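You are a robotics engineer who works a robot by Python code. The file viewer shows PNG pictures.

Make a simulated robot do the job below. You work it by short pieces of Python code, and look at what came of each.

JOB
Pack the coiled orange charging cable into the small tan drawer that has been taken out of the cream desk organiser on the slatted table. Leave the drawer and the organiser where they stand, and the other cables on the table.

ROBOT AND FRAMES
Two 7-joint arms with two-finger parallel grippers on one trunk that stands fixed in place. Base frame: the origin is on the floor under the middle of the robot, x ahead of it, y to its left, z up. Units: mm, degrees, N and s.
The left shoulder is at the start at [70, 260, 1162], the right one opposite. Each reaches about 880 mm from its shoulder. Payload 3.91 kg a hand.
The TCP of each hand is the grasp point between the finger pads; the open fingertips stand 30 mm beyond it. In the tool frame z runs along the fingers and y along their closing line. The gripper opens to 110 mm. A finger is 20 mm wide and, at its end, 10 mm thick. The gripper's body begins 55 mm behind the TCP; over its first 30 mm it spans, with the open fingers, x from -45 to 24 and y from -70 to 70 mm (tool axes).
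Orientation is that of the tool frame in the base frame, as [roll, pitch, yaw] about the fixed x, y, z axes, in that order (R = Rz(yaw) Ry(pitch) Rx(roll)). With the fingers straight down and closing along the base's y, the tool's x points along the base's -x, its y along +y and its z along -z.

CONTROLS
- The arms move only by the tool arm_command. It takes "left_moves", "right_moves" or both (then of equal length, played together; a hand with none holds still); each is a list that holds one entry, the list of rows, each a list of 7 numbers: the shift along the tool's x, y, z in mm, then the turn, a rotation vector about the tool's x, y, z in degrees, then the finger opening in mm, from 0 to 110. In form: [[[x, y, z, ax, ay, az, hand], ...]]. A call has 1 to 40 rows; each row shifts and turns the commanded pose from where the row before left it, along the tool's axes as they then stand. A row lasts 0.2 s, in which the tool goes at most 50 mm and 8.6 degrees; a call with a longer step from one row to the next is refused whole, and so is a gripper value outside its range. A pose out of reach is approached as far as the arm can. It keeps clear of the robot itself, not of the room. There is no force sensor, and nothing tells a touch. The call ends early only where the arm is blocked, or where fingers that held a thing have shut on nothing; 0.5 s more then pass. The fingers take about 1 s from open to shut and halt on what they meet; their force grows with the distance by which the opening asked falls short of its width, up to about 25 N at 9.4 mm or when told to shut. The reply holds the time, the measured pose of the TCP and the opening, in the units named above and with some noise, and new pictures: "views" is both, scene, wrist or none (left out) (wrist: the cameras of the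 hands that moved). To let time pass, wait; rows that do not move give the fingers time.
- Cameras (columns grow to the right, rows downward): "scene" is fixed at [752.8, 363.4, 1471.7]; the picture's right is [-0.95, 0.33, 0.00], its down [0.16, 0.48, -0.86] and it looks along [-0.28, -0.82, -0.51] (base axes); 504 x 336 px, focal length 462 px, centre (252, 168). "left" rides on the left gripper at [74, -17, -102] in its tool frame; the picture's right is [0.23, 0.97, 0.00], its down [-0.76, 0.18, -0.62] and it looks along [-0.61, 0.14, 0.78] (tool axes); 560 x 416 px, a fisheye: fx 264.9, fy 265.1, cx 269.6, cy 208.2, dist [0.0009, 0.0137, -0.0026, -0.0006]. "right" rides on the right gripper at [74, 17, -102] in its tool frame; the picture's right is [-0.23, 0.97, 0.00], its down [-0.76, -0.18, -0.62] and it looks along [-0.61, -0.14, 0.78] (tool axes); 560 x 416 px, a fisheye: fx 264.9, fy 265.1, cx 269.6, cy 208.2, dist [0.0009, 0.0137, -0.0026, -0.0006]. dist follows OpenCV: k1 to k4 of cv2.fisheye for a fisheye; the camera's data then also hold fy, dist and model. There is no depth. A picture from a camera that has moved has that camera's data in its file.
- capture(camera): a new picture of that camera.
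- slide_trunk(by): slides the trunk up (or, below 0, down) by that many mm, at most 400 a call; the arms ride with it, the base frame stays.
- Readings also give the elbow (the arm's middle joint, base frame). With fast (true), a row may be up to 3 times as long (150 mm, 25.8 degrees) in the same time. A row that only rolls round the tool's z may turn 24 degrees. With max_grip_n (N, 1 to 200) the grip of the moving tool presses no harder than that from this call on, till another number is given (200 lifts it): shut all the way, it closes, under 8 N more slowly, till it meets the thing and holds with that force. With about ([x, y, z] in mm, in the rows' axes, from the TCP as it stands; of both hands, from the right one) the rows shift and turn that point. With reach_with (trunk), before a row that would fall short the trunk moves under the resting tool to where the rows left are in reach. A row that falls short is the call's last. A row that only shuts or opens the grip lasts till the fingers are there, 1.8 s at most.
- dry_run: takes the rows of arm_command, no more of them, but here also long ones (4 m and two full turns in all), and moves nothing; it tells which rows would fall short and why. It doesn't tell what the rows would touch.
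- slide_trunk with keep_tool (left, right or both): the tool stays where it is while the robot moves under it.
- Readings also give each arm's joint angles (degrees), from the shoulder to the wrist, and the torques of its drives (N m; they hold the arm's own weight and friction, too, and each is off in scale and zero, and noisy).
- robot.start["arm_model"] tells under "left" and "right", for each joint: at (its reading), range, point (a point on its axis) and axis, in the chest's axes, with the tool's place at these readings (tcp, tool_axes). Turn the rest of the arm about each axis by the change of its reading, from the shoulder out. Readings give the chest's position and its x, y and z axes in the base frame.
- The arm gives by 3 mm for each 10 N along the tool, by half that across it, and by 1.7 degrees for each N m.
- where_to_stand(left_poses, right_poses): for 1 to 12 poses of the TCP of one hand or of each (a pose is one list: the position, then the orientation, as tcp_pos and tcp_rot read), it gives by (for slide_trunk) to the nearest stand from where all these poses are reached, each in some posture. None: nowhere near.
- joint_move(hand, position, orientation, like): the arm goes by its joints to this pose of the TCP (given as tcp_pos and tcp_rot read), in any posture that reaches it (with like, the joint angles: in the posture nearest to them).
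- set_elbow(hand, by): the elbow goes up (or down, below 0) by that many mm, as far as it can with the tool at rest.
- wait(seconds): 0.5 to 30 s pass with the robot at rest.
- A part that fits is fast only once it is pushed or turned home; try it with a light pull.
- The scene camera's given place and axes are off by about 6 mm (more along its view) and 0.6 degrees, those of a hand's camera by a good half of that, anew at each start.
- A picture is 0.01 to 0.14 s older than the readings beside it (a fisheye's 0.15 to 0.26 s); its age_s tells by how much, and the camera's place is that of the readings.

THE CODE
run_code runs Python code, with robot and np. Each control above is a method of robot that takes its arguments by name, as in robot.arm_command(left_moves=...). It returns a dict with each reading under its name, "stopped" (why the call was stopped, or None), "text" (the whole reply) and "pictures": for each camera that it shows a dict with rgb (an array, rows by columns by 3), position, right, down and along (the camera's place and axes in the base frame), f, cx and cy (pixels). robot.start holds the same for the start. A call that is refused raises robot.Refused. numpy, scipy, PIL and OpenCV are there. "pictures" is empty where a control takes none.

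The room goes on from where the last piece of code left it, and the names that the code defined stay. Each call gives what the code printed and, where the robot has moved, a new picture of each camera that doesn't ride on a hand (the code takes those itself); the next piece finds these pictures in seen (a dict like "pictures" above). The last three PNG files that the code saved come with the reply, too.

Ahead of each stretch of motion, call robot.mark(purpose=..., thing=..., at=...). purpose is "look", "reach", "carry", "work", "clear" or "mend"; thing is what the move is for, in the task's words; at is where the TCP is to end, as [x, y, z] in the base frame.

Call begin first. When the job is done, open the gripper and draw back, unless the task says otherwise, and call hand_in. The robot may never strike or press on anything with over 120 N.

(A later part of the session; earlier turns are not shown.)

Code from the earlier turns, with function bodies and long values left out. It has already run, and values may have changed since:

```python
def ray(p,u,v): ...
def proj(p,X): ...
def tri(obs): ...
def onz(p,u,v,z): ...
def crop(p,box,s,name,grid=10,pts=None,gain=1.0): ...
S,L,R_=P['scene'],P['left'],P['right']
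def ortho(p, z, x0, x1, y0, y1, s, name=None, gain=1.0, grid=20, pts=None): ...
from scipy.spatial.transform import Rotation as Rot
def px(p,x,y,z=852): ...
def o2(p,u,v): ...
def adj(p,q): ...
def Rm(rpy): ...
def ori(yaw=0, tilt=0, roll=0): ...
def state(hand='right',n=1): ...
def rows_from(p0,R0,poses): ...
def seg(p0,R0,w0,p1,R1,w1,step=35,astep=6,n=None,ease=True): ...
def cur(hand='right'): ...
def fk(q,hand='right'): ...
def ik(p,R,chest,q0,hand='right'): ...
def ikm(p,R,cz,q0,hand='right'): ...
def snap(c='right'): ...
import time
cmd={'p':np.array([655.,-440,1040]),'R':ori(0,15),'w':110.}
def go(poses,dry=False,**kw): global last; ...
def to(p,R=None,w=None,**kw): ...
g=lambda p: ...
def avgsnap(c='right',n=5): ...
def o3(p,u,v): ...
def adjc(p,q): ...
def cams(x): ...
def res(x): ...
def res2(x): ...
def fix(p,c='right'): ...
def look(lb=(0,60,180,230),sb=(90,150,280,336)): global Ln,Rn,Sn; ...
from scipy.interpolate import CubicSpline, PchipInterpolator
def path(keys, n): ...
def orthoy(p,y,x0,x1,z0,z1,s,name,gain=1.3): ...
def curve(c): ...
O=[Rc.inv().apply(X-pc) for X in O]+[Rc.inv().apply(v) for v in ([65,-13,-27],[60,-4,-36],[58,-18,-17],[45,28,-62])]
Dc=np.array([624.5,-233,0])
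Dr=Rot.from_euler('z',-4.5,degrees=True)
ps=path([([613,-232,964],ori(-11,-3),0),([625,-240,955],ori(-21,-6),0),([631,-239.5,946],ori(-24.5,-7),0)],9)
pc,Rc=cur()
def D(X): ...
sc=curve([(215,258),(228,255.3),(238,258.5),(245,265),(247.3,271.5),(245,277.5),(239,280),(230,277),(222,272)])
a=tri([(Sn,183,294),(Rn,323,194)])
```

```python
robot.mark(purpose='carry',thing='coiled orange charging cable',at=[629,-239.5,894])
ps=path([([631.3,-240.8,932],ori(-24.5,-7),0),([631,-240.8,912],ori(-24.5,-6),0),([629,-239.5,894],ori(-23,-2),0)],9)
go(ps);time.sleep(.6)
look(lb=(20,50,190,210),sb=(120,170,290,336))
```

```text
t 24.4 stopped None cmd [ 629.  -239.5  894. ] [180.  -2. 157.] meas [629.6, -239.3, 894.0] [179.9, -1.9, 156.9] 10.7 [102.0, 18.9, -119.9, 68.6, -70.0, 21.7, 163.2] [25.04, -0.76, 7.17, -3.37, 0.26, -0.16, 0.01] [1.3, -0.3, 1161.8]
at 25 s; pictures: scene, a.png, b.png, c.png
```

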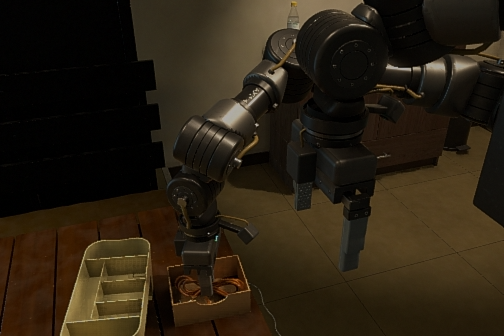

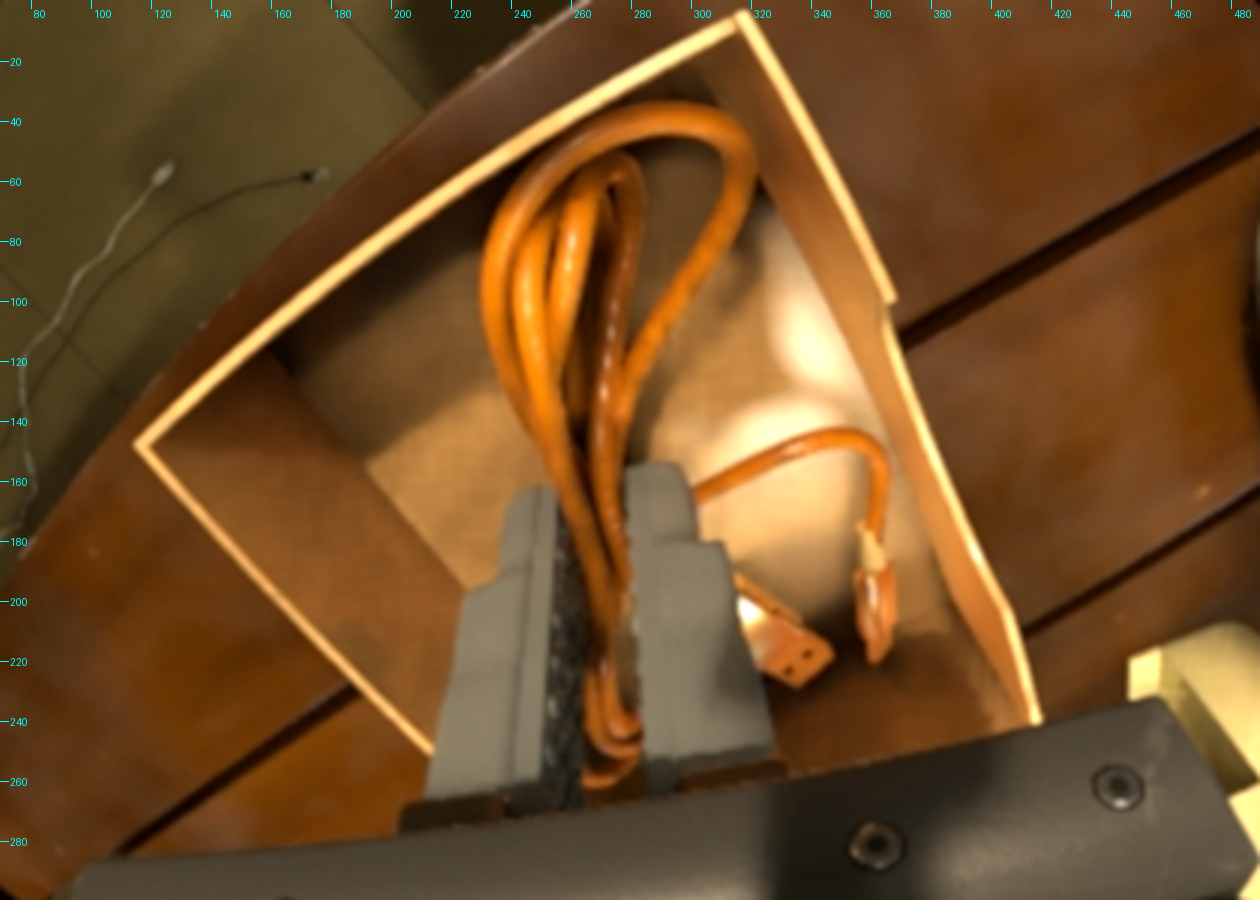

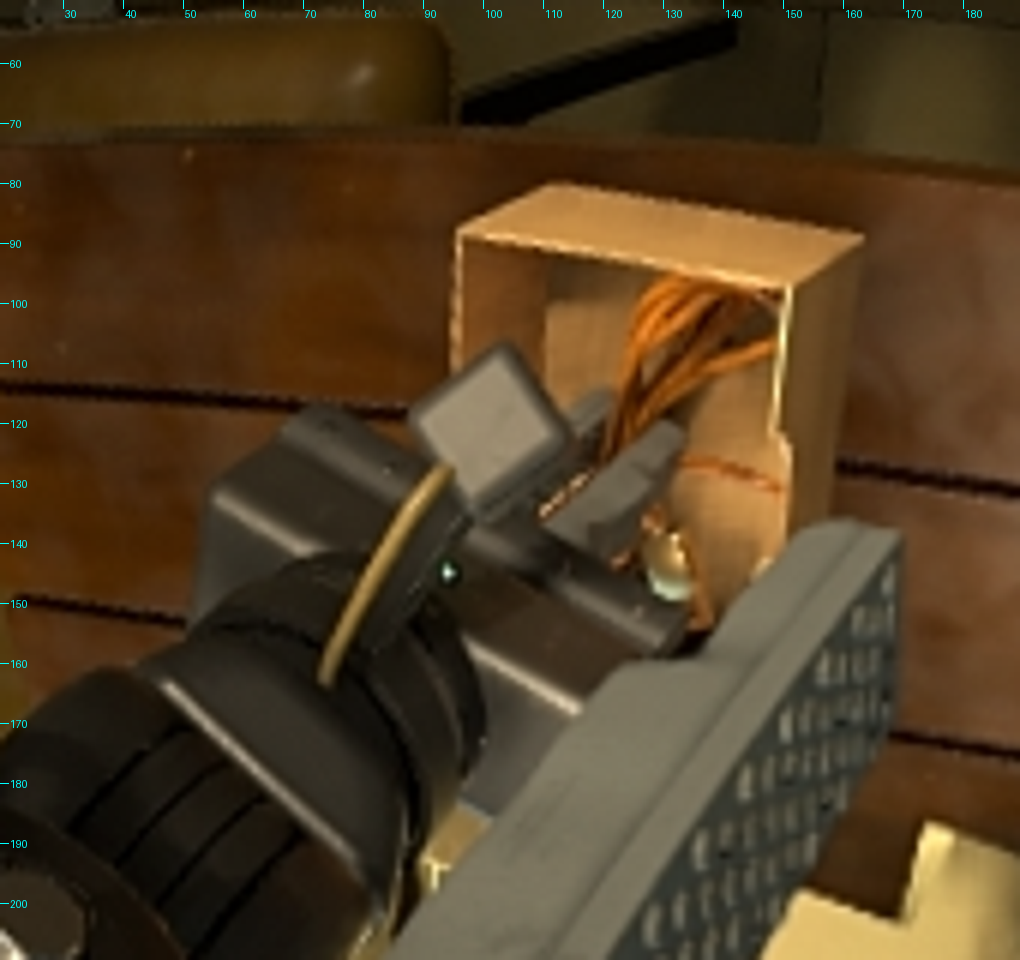

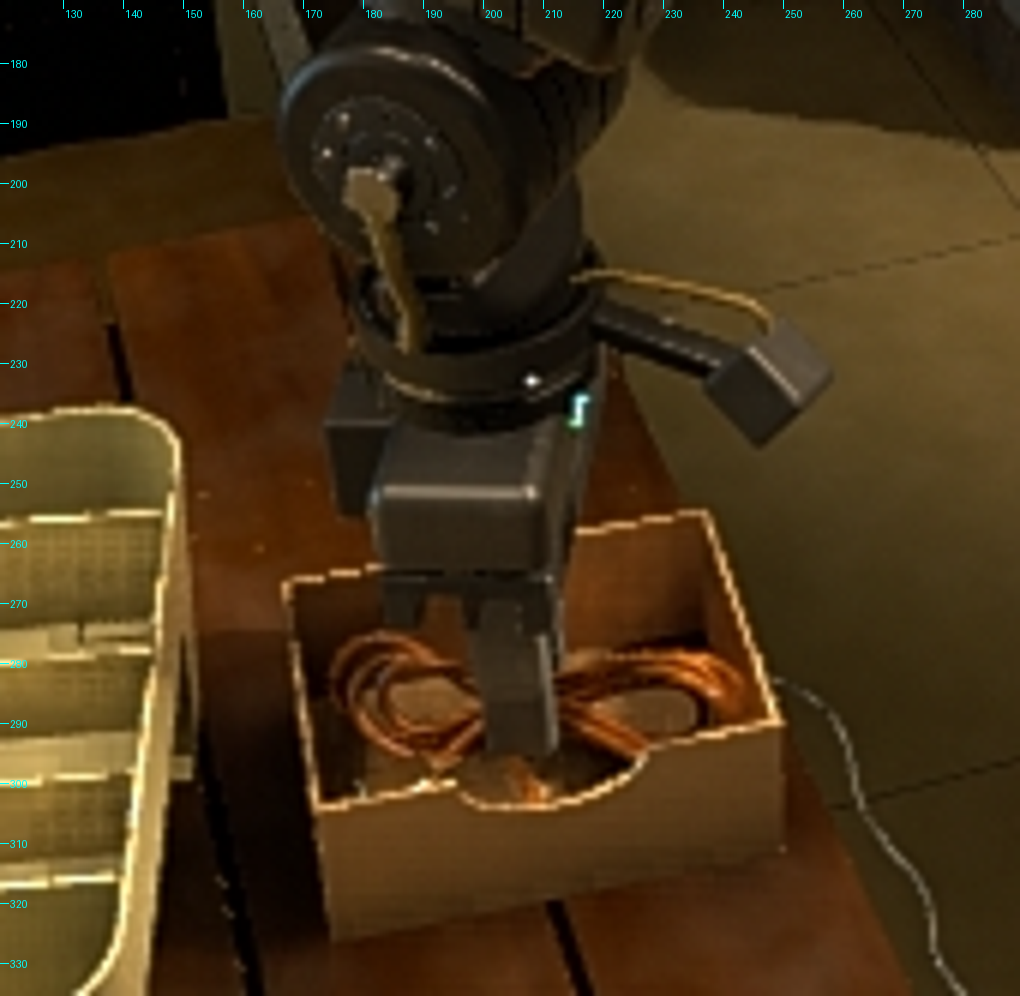

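```python
for uv in [(117,147.5),(317,6),(213,249.5),(414,239)]:print(D(onz(Rn,*uv,900.6)))
robot.mark(purpose='clear',thing='coiled orange charging cable',at=[630,-232.5,895])
Rr=cmd['R']
go([([629,-239.3,894],Rr,18),([629.3,-237.5,894],Rr,28),([629.6,-235,894.5],Rr,39),([630,-232.5,895],Rr,51)]);time.sleep(.6)
look(lb=(20,50,190,210),sb=(120,170,290,336))
```

```text
[-59.8 -44.2 900.6]
[-59.7  53.  900.6]
[ 10.8 -44.8 900.6]
[ 64.3  52.5 900.6]
t 26.1 stopped None cmd [ 630.  -232.5  895. ] [180.  -2. 157.] meas [630.8, -232.8, 896.7] [-179.8, -1.8, 156.8] 50.7 [103.0, 17.2, -122.2, 68.4, -68.5, 23.4, 164.8] [23.82, -0.69, 6.48, -3.58, 0.07, -0.09, -0.02] [1.2, -0.5, 1161.5]
at 26 s; pictures: scene, a.png, b.png, c.png
```

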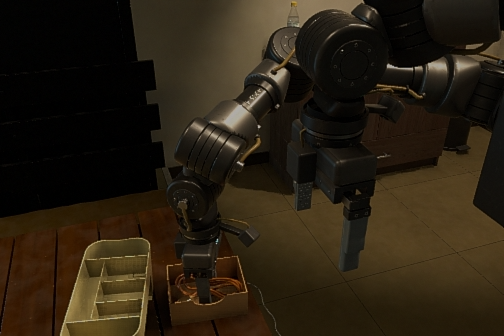

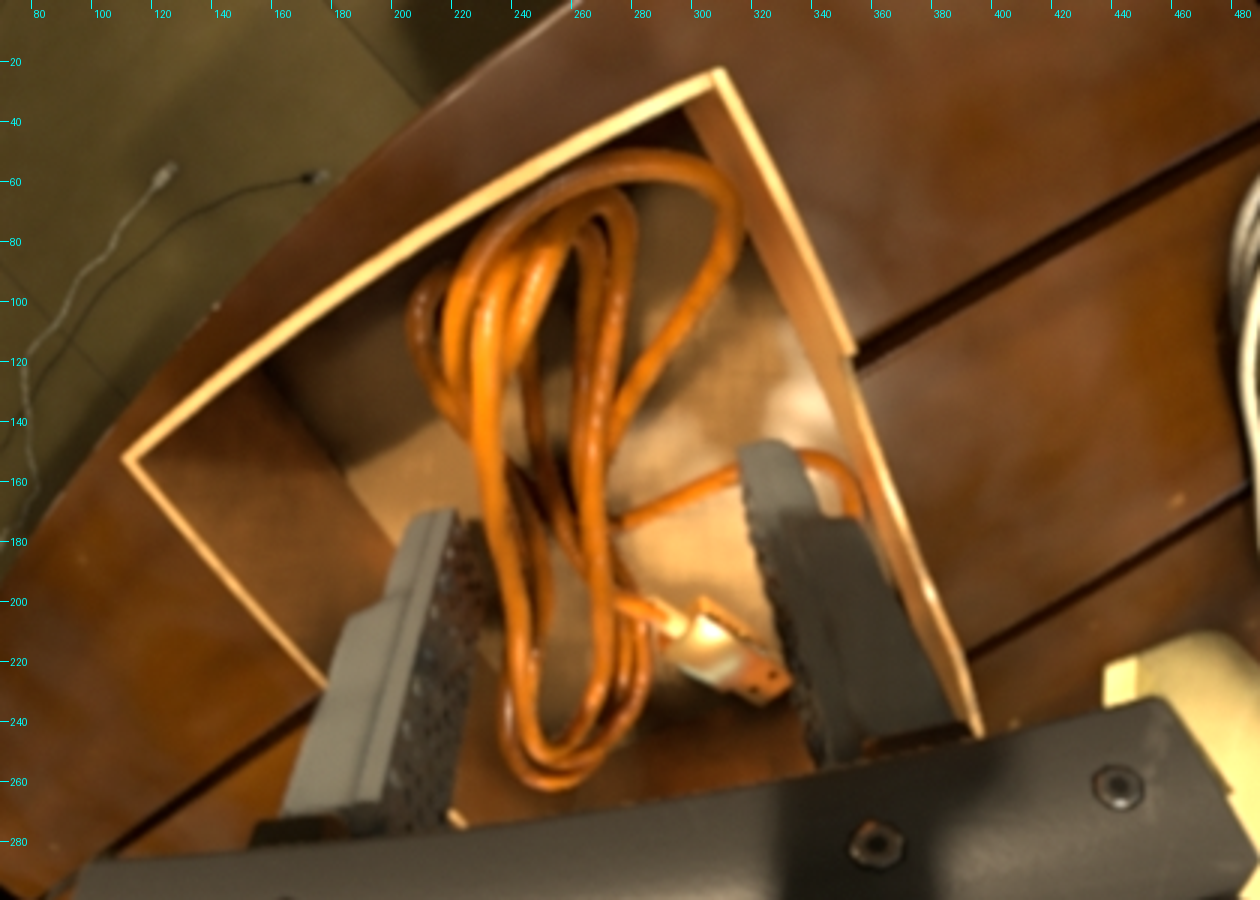

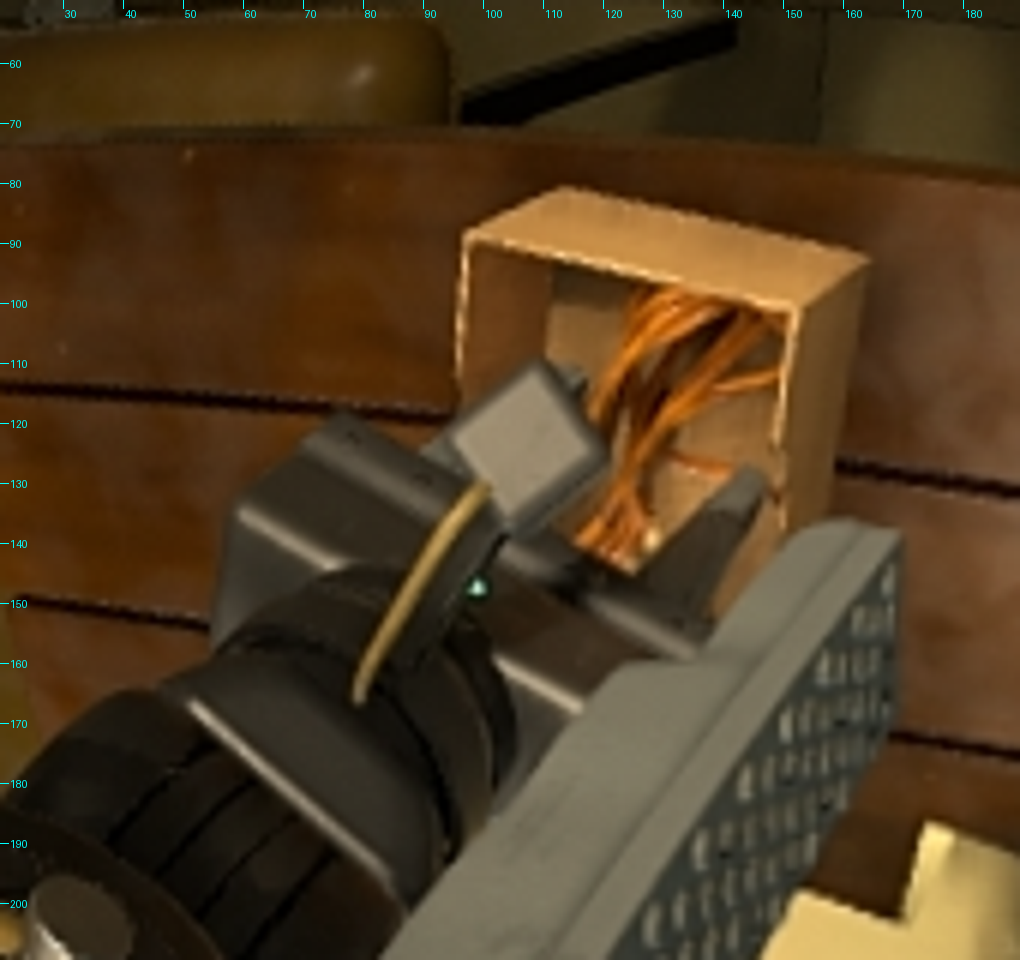

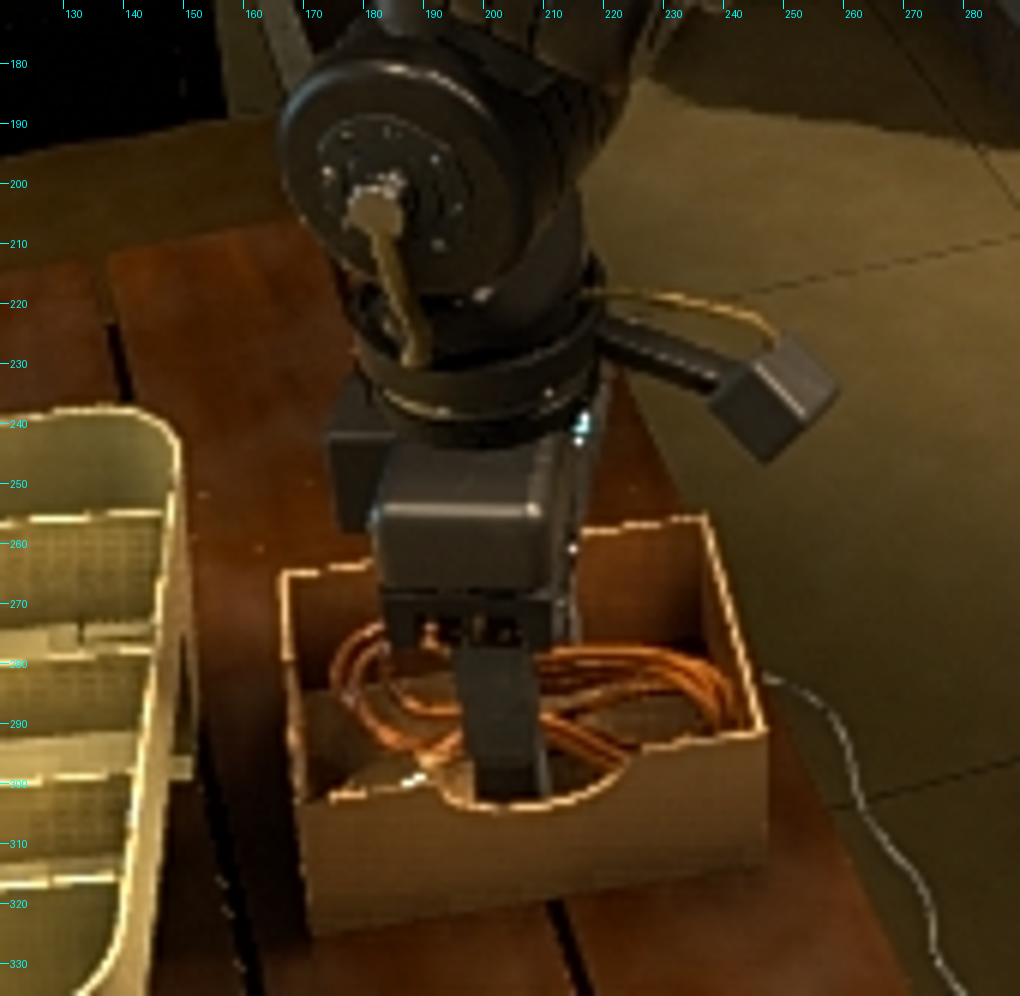

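```python
robot.mark(purpose='clear',thing='coiled orange charging cable',at=[590,-275,1065])
ps=path([([630,-232.5,925],Rr,51),([630,-232.5,955],Rr,51),([618,-245,1015],ori(-16,0),85),([590,-275,1065],ori(-8,0),110)],10)
r=robot.dry_run(right_moves=[rows_from(cmd['p'],cmd['R'],ps)]);print(r['text'])
if 'every row' in r['text']:
    go(ps);time.sleep(1.5)
    look(lb=(20,50,190,210),sb=(120,170,290,336))
```

```text
every row is in reach
t 28.8 stopped None cmd [ 590. -275. 1065.] [180.   0. 172.] meas [589.9, -277.0, 1065.2] [-179.7, -0.1, 172.0] 109.3 [124.8, 23.9, -125.3, 81.4, -75.9, 33.9, 149.7] [21.04, -2.01, 6.86, -4.14, 0.23, -0.2, -0.03] [1.2, -0.6, 1161.9]
at 29 s; pictures: scene, a.png, b.png, c.png
```

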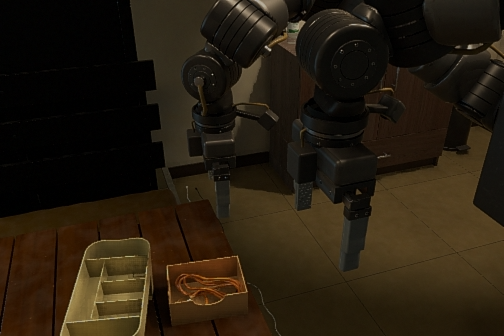

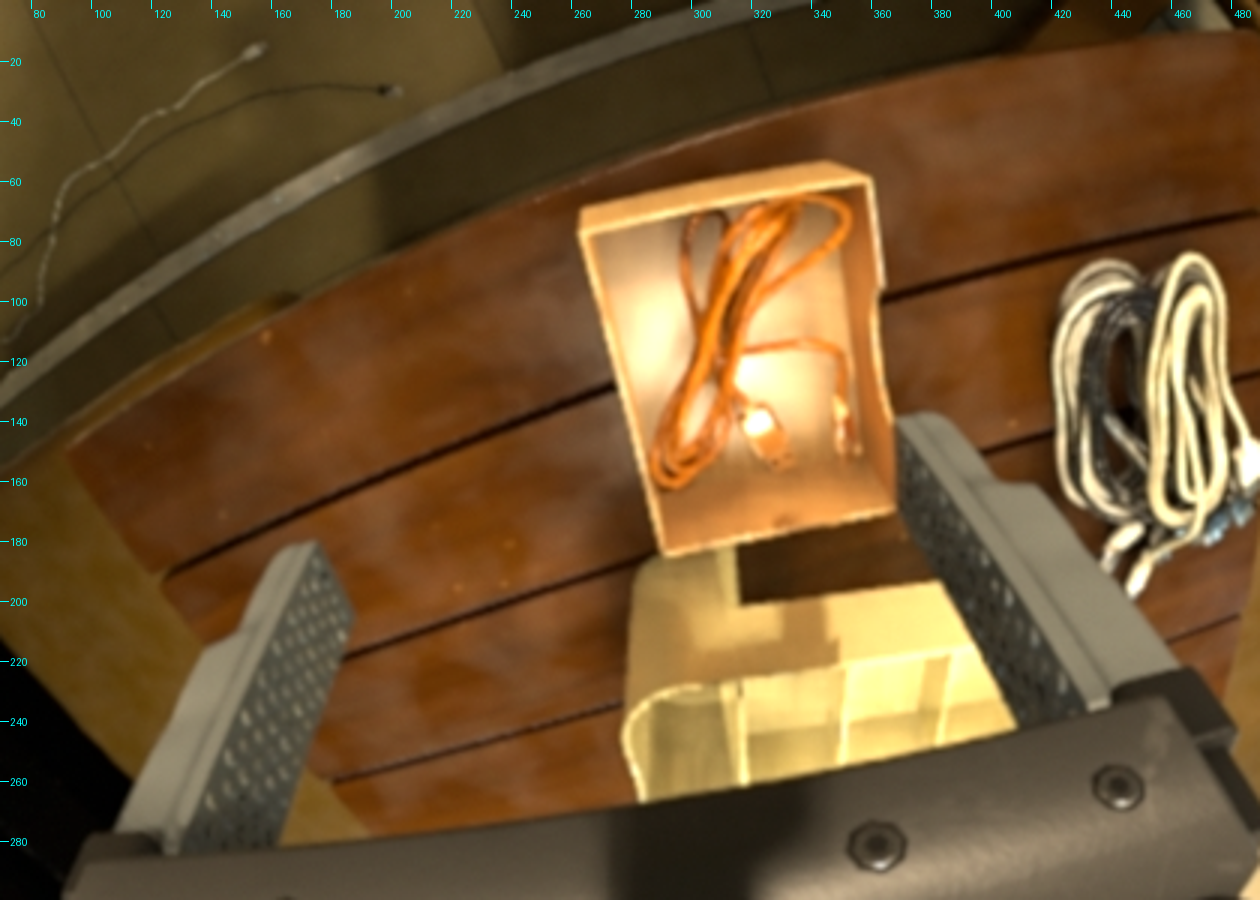

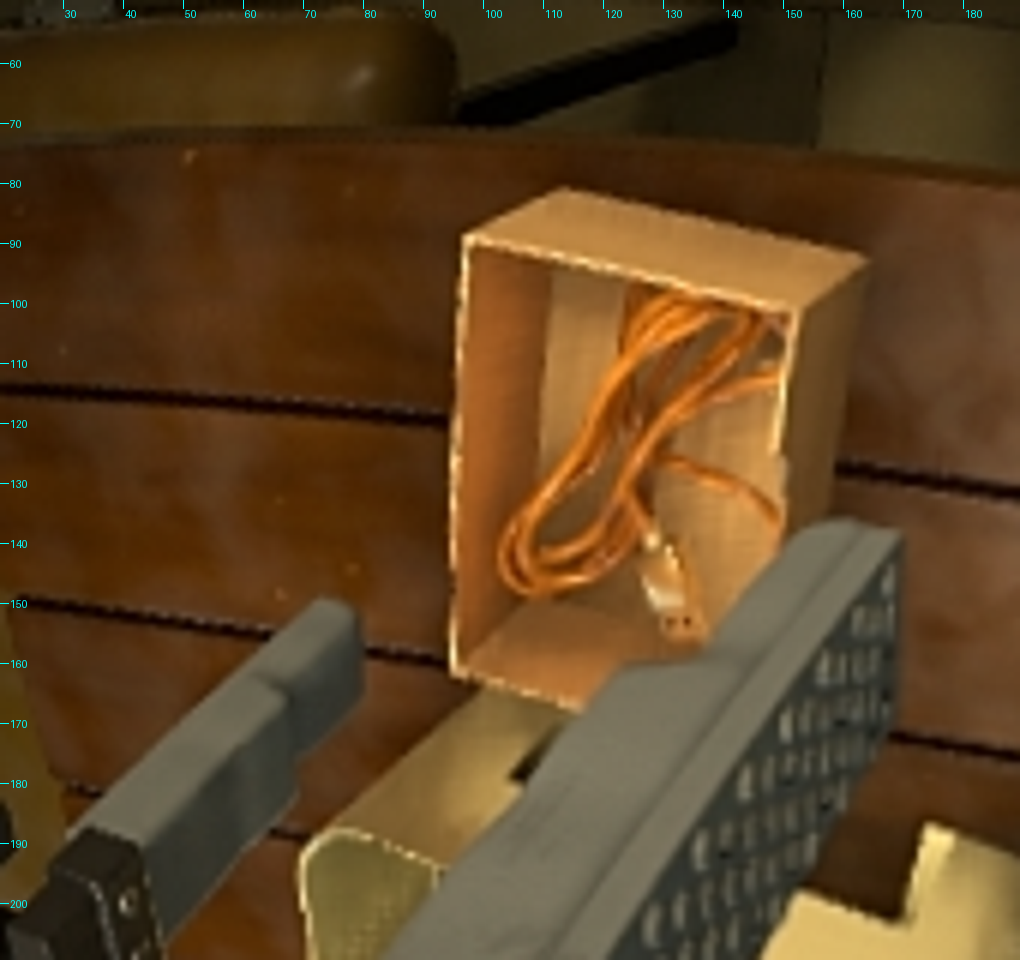

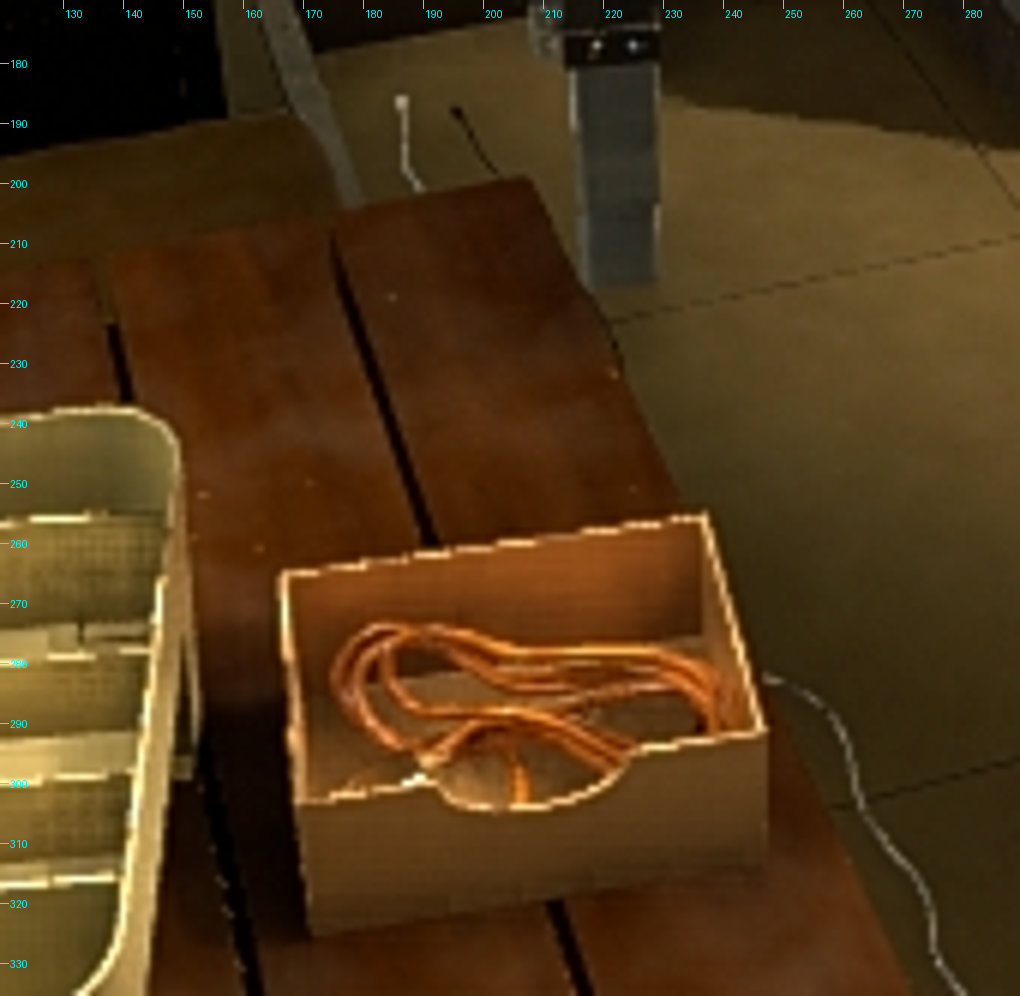

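```python
S0=fix(S,'scene')
a=np.array([onz(S0,*uv,900.6) for uv in [(239.8,252.8),(252.5,287.8),(176.2,302.3),(170.5,265.3)]])
b=np.array([onz(Sn,*uv,900.6) for uv in [(237,255.3),(246.5,291.3),(169.3,303),(166.5,265.3)]])
ang=lambda q:np.degrees(np.arctan2(*((q[3]-q[0]+q[2]-q[1])[[1,0]])))
print('shift',(b-a).mean(0),'turn',ang(b)-ang(a))
lc=curve([(104,140),(107,134),(114,127),(119,117),(124,108),(131,101),(137,99.5)])
for uv in [(183,274),(192,274.7),(205,278),(218,277.8),(230,278.5)]:
    best=min(((np.linalg.norm(lc-proj(Ln,onz(Sn,*uv,z)),axis=1).min(),z) for z in np.arange(852,920,.5)))
    X=onz(Sn,*uv,best[1]);print(X,round(best[0],1),proj(Rn,X).round(0))
```

```text
shift [9.35  1.225 0.   ] turn -3.1196915733454658
[ 664.8 -283.3  875. ] 1.2 [[288. 154.]]
[ 650.  -272.2  878.5] 0.1 [[292. 142.]]
[ 630.1 -252.2  882. ] 0.1 [[304. 123.]]
[ 609.  -239.2  887.5] 0.2 [[309. 104.]]
[ 590.4 -225.8  892. ] 0.1 [[317.  86.]]
at 29 s; pictures: none, as the robot has not moved
```

Request:
hand_in()

```text
Handed in.
```

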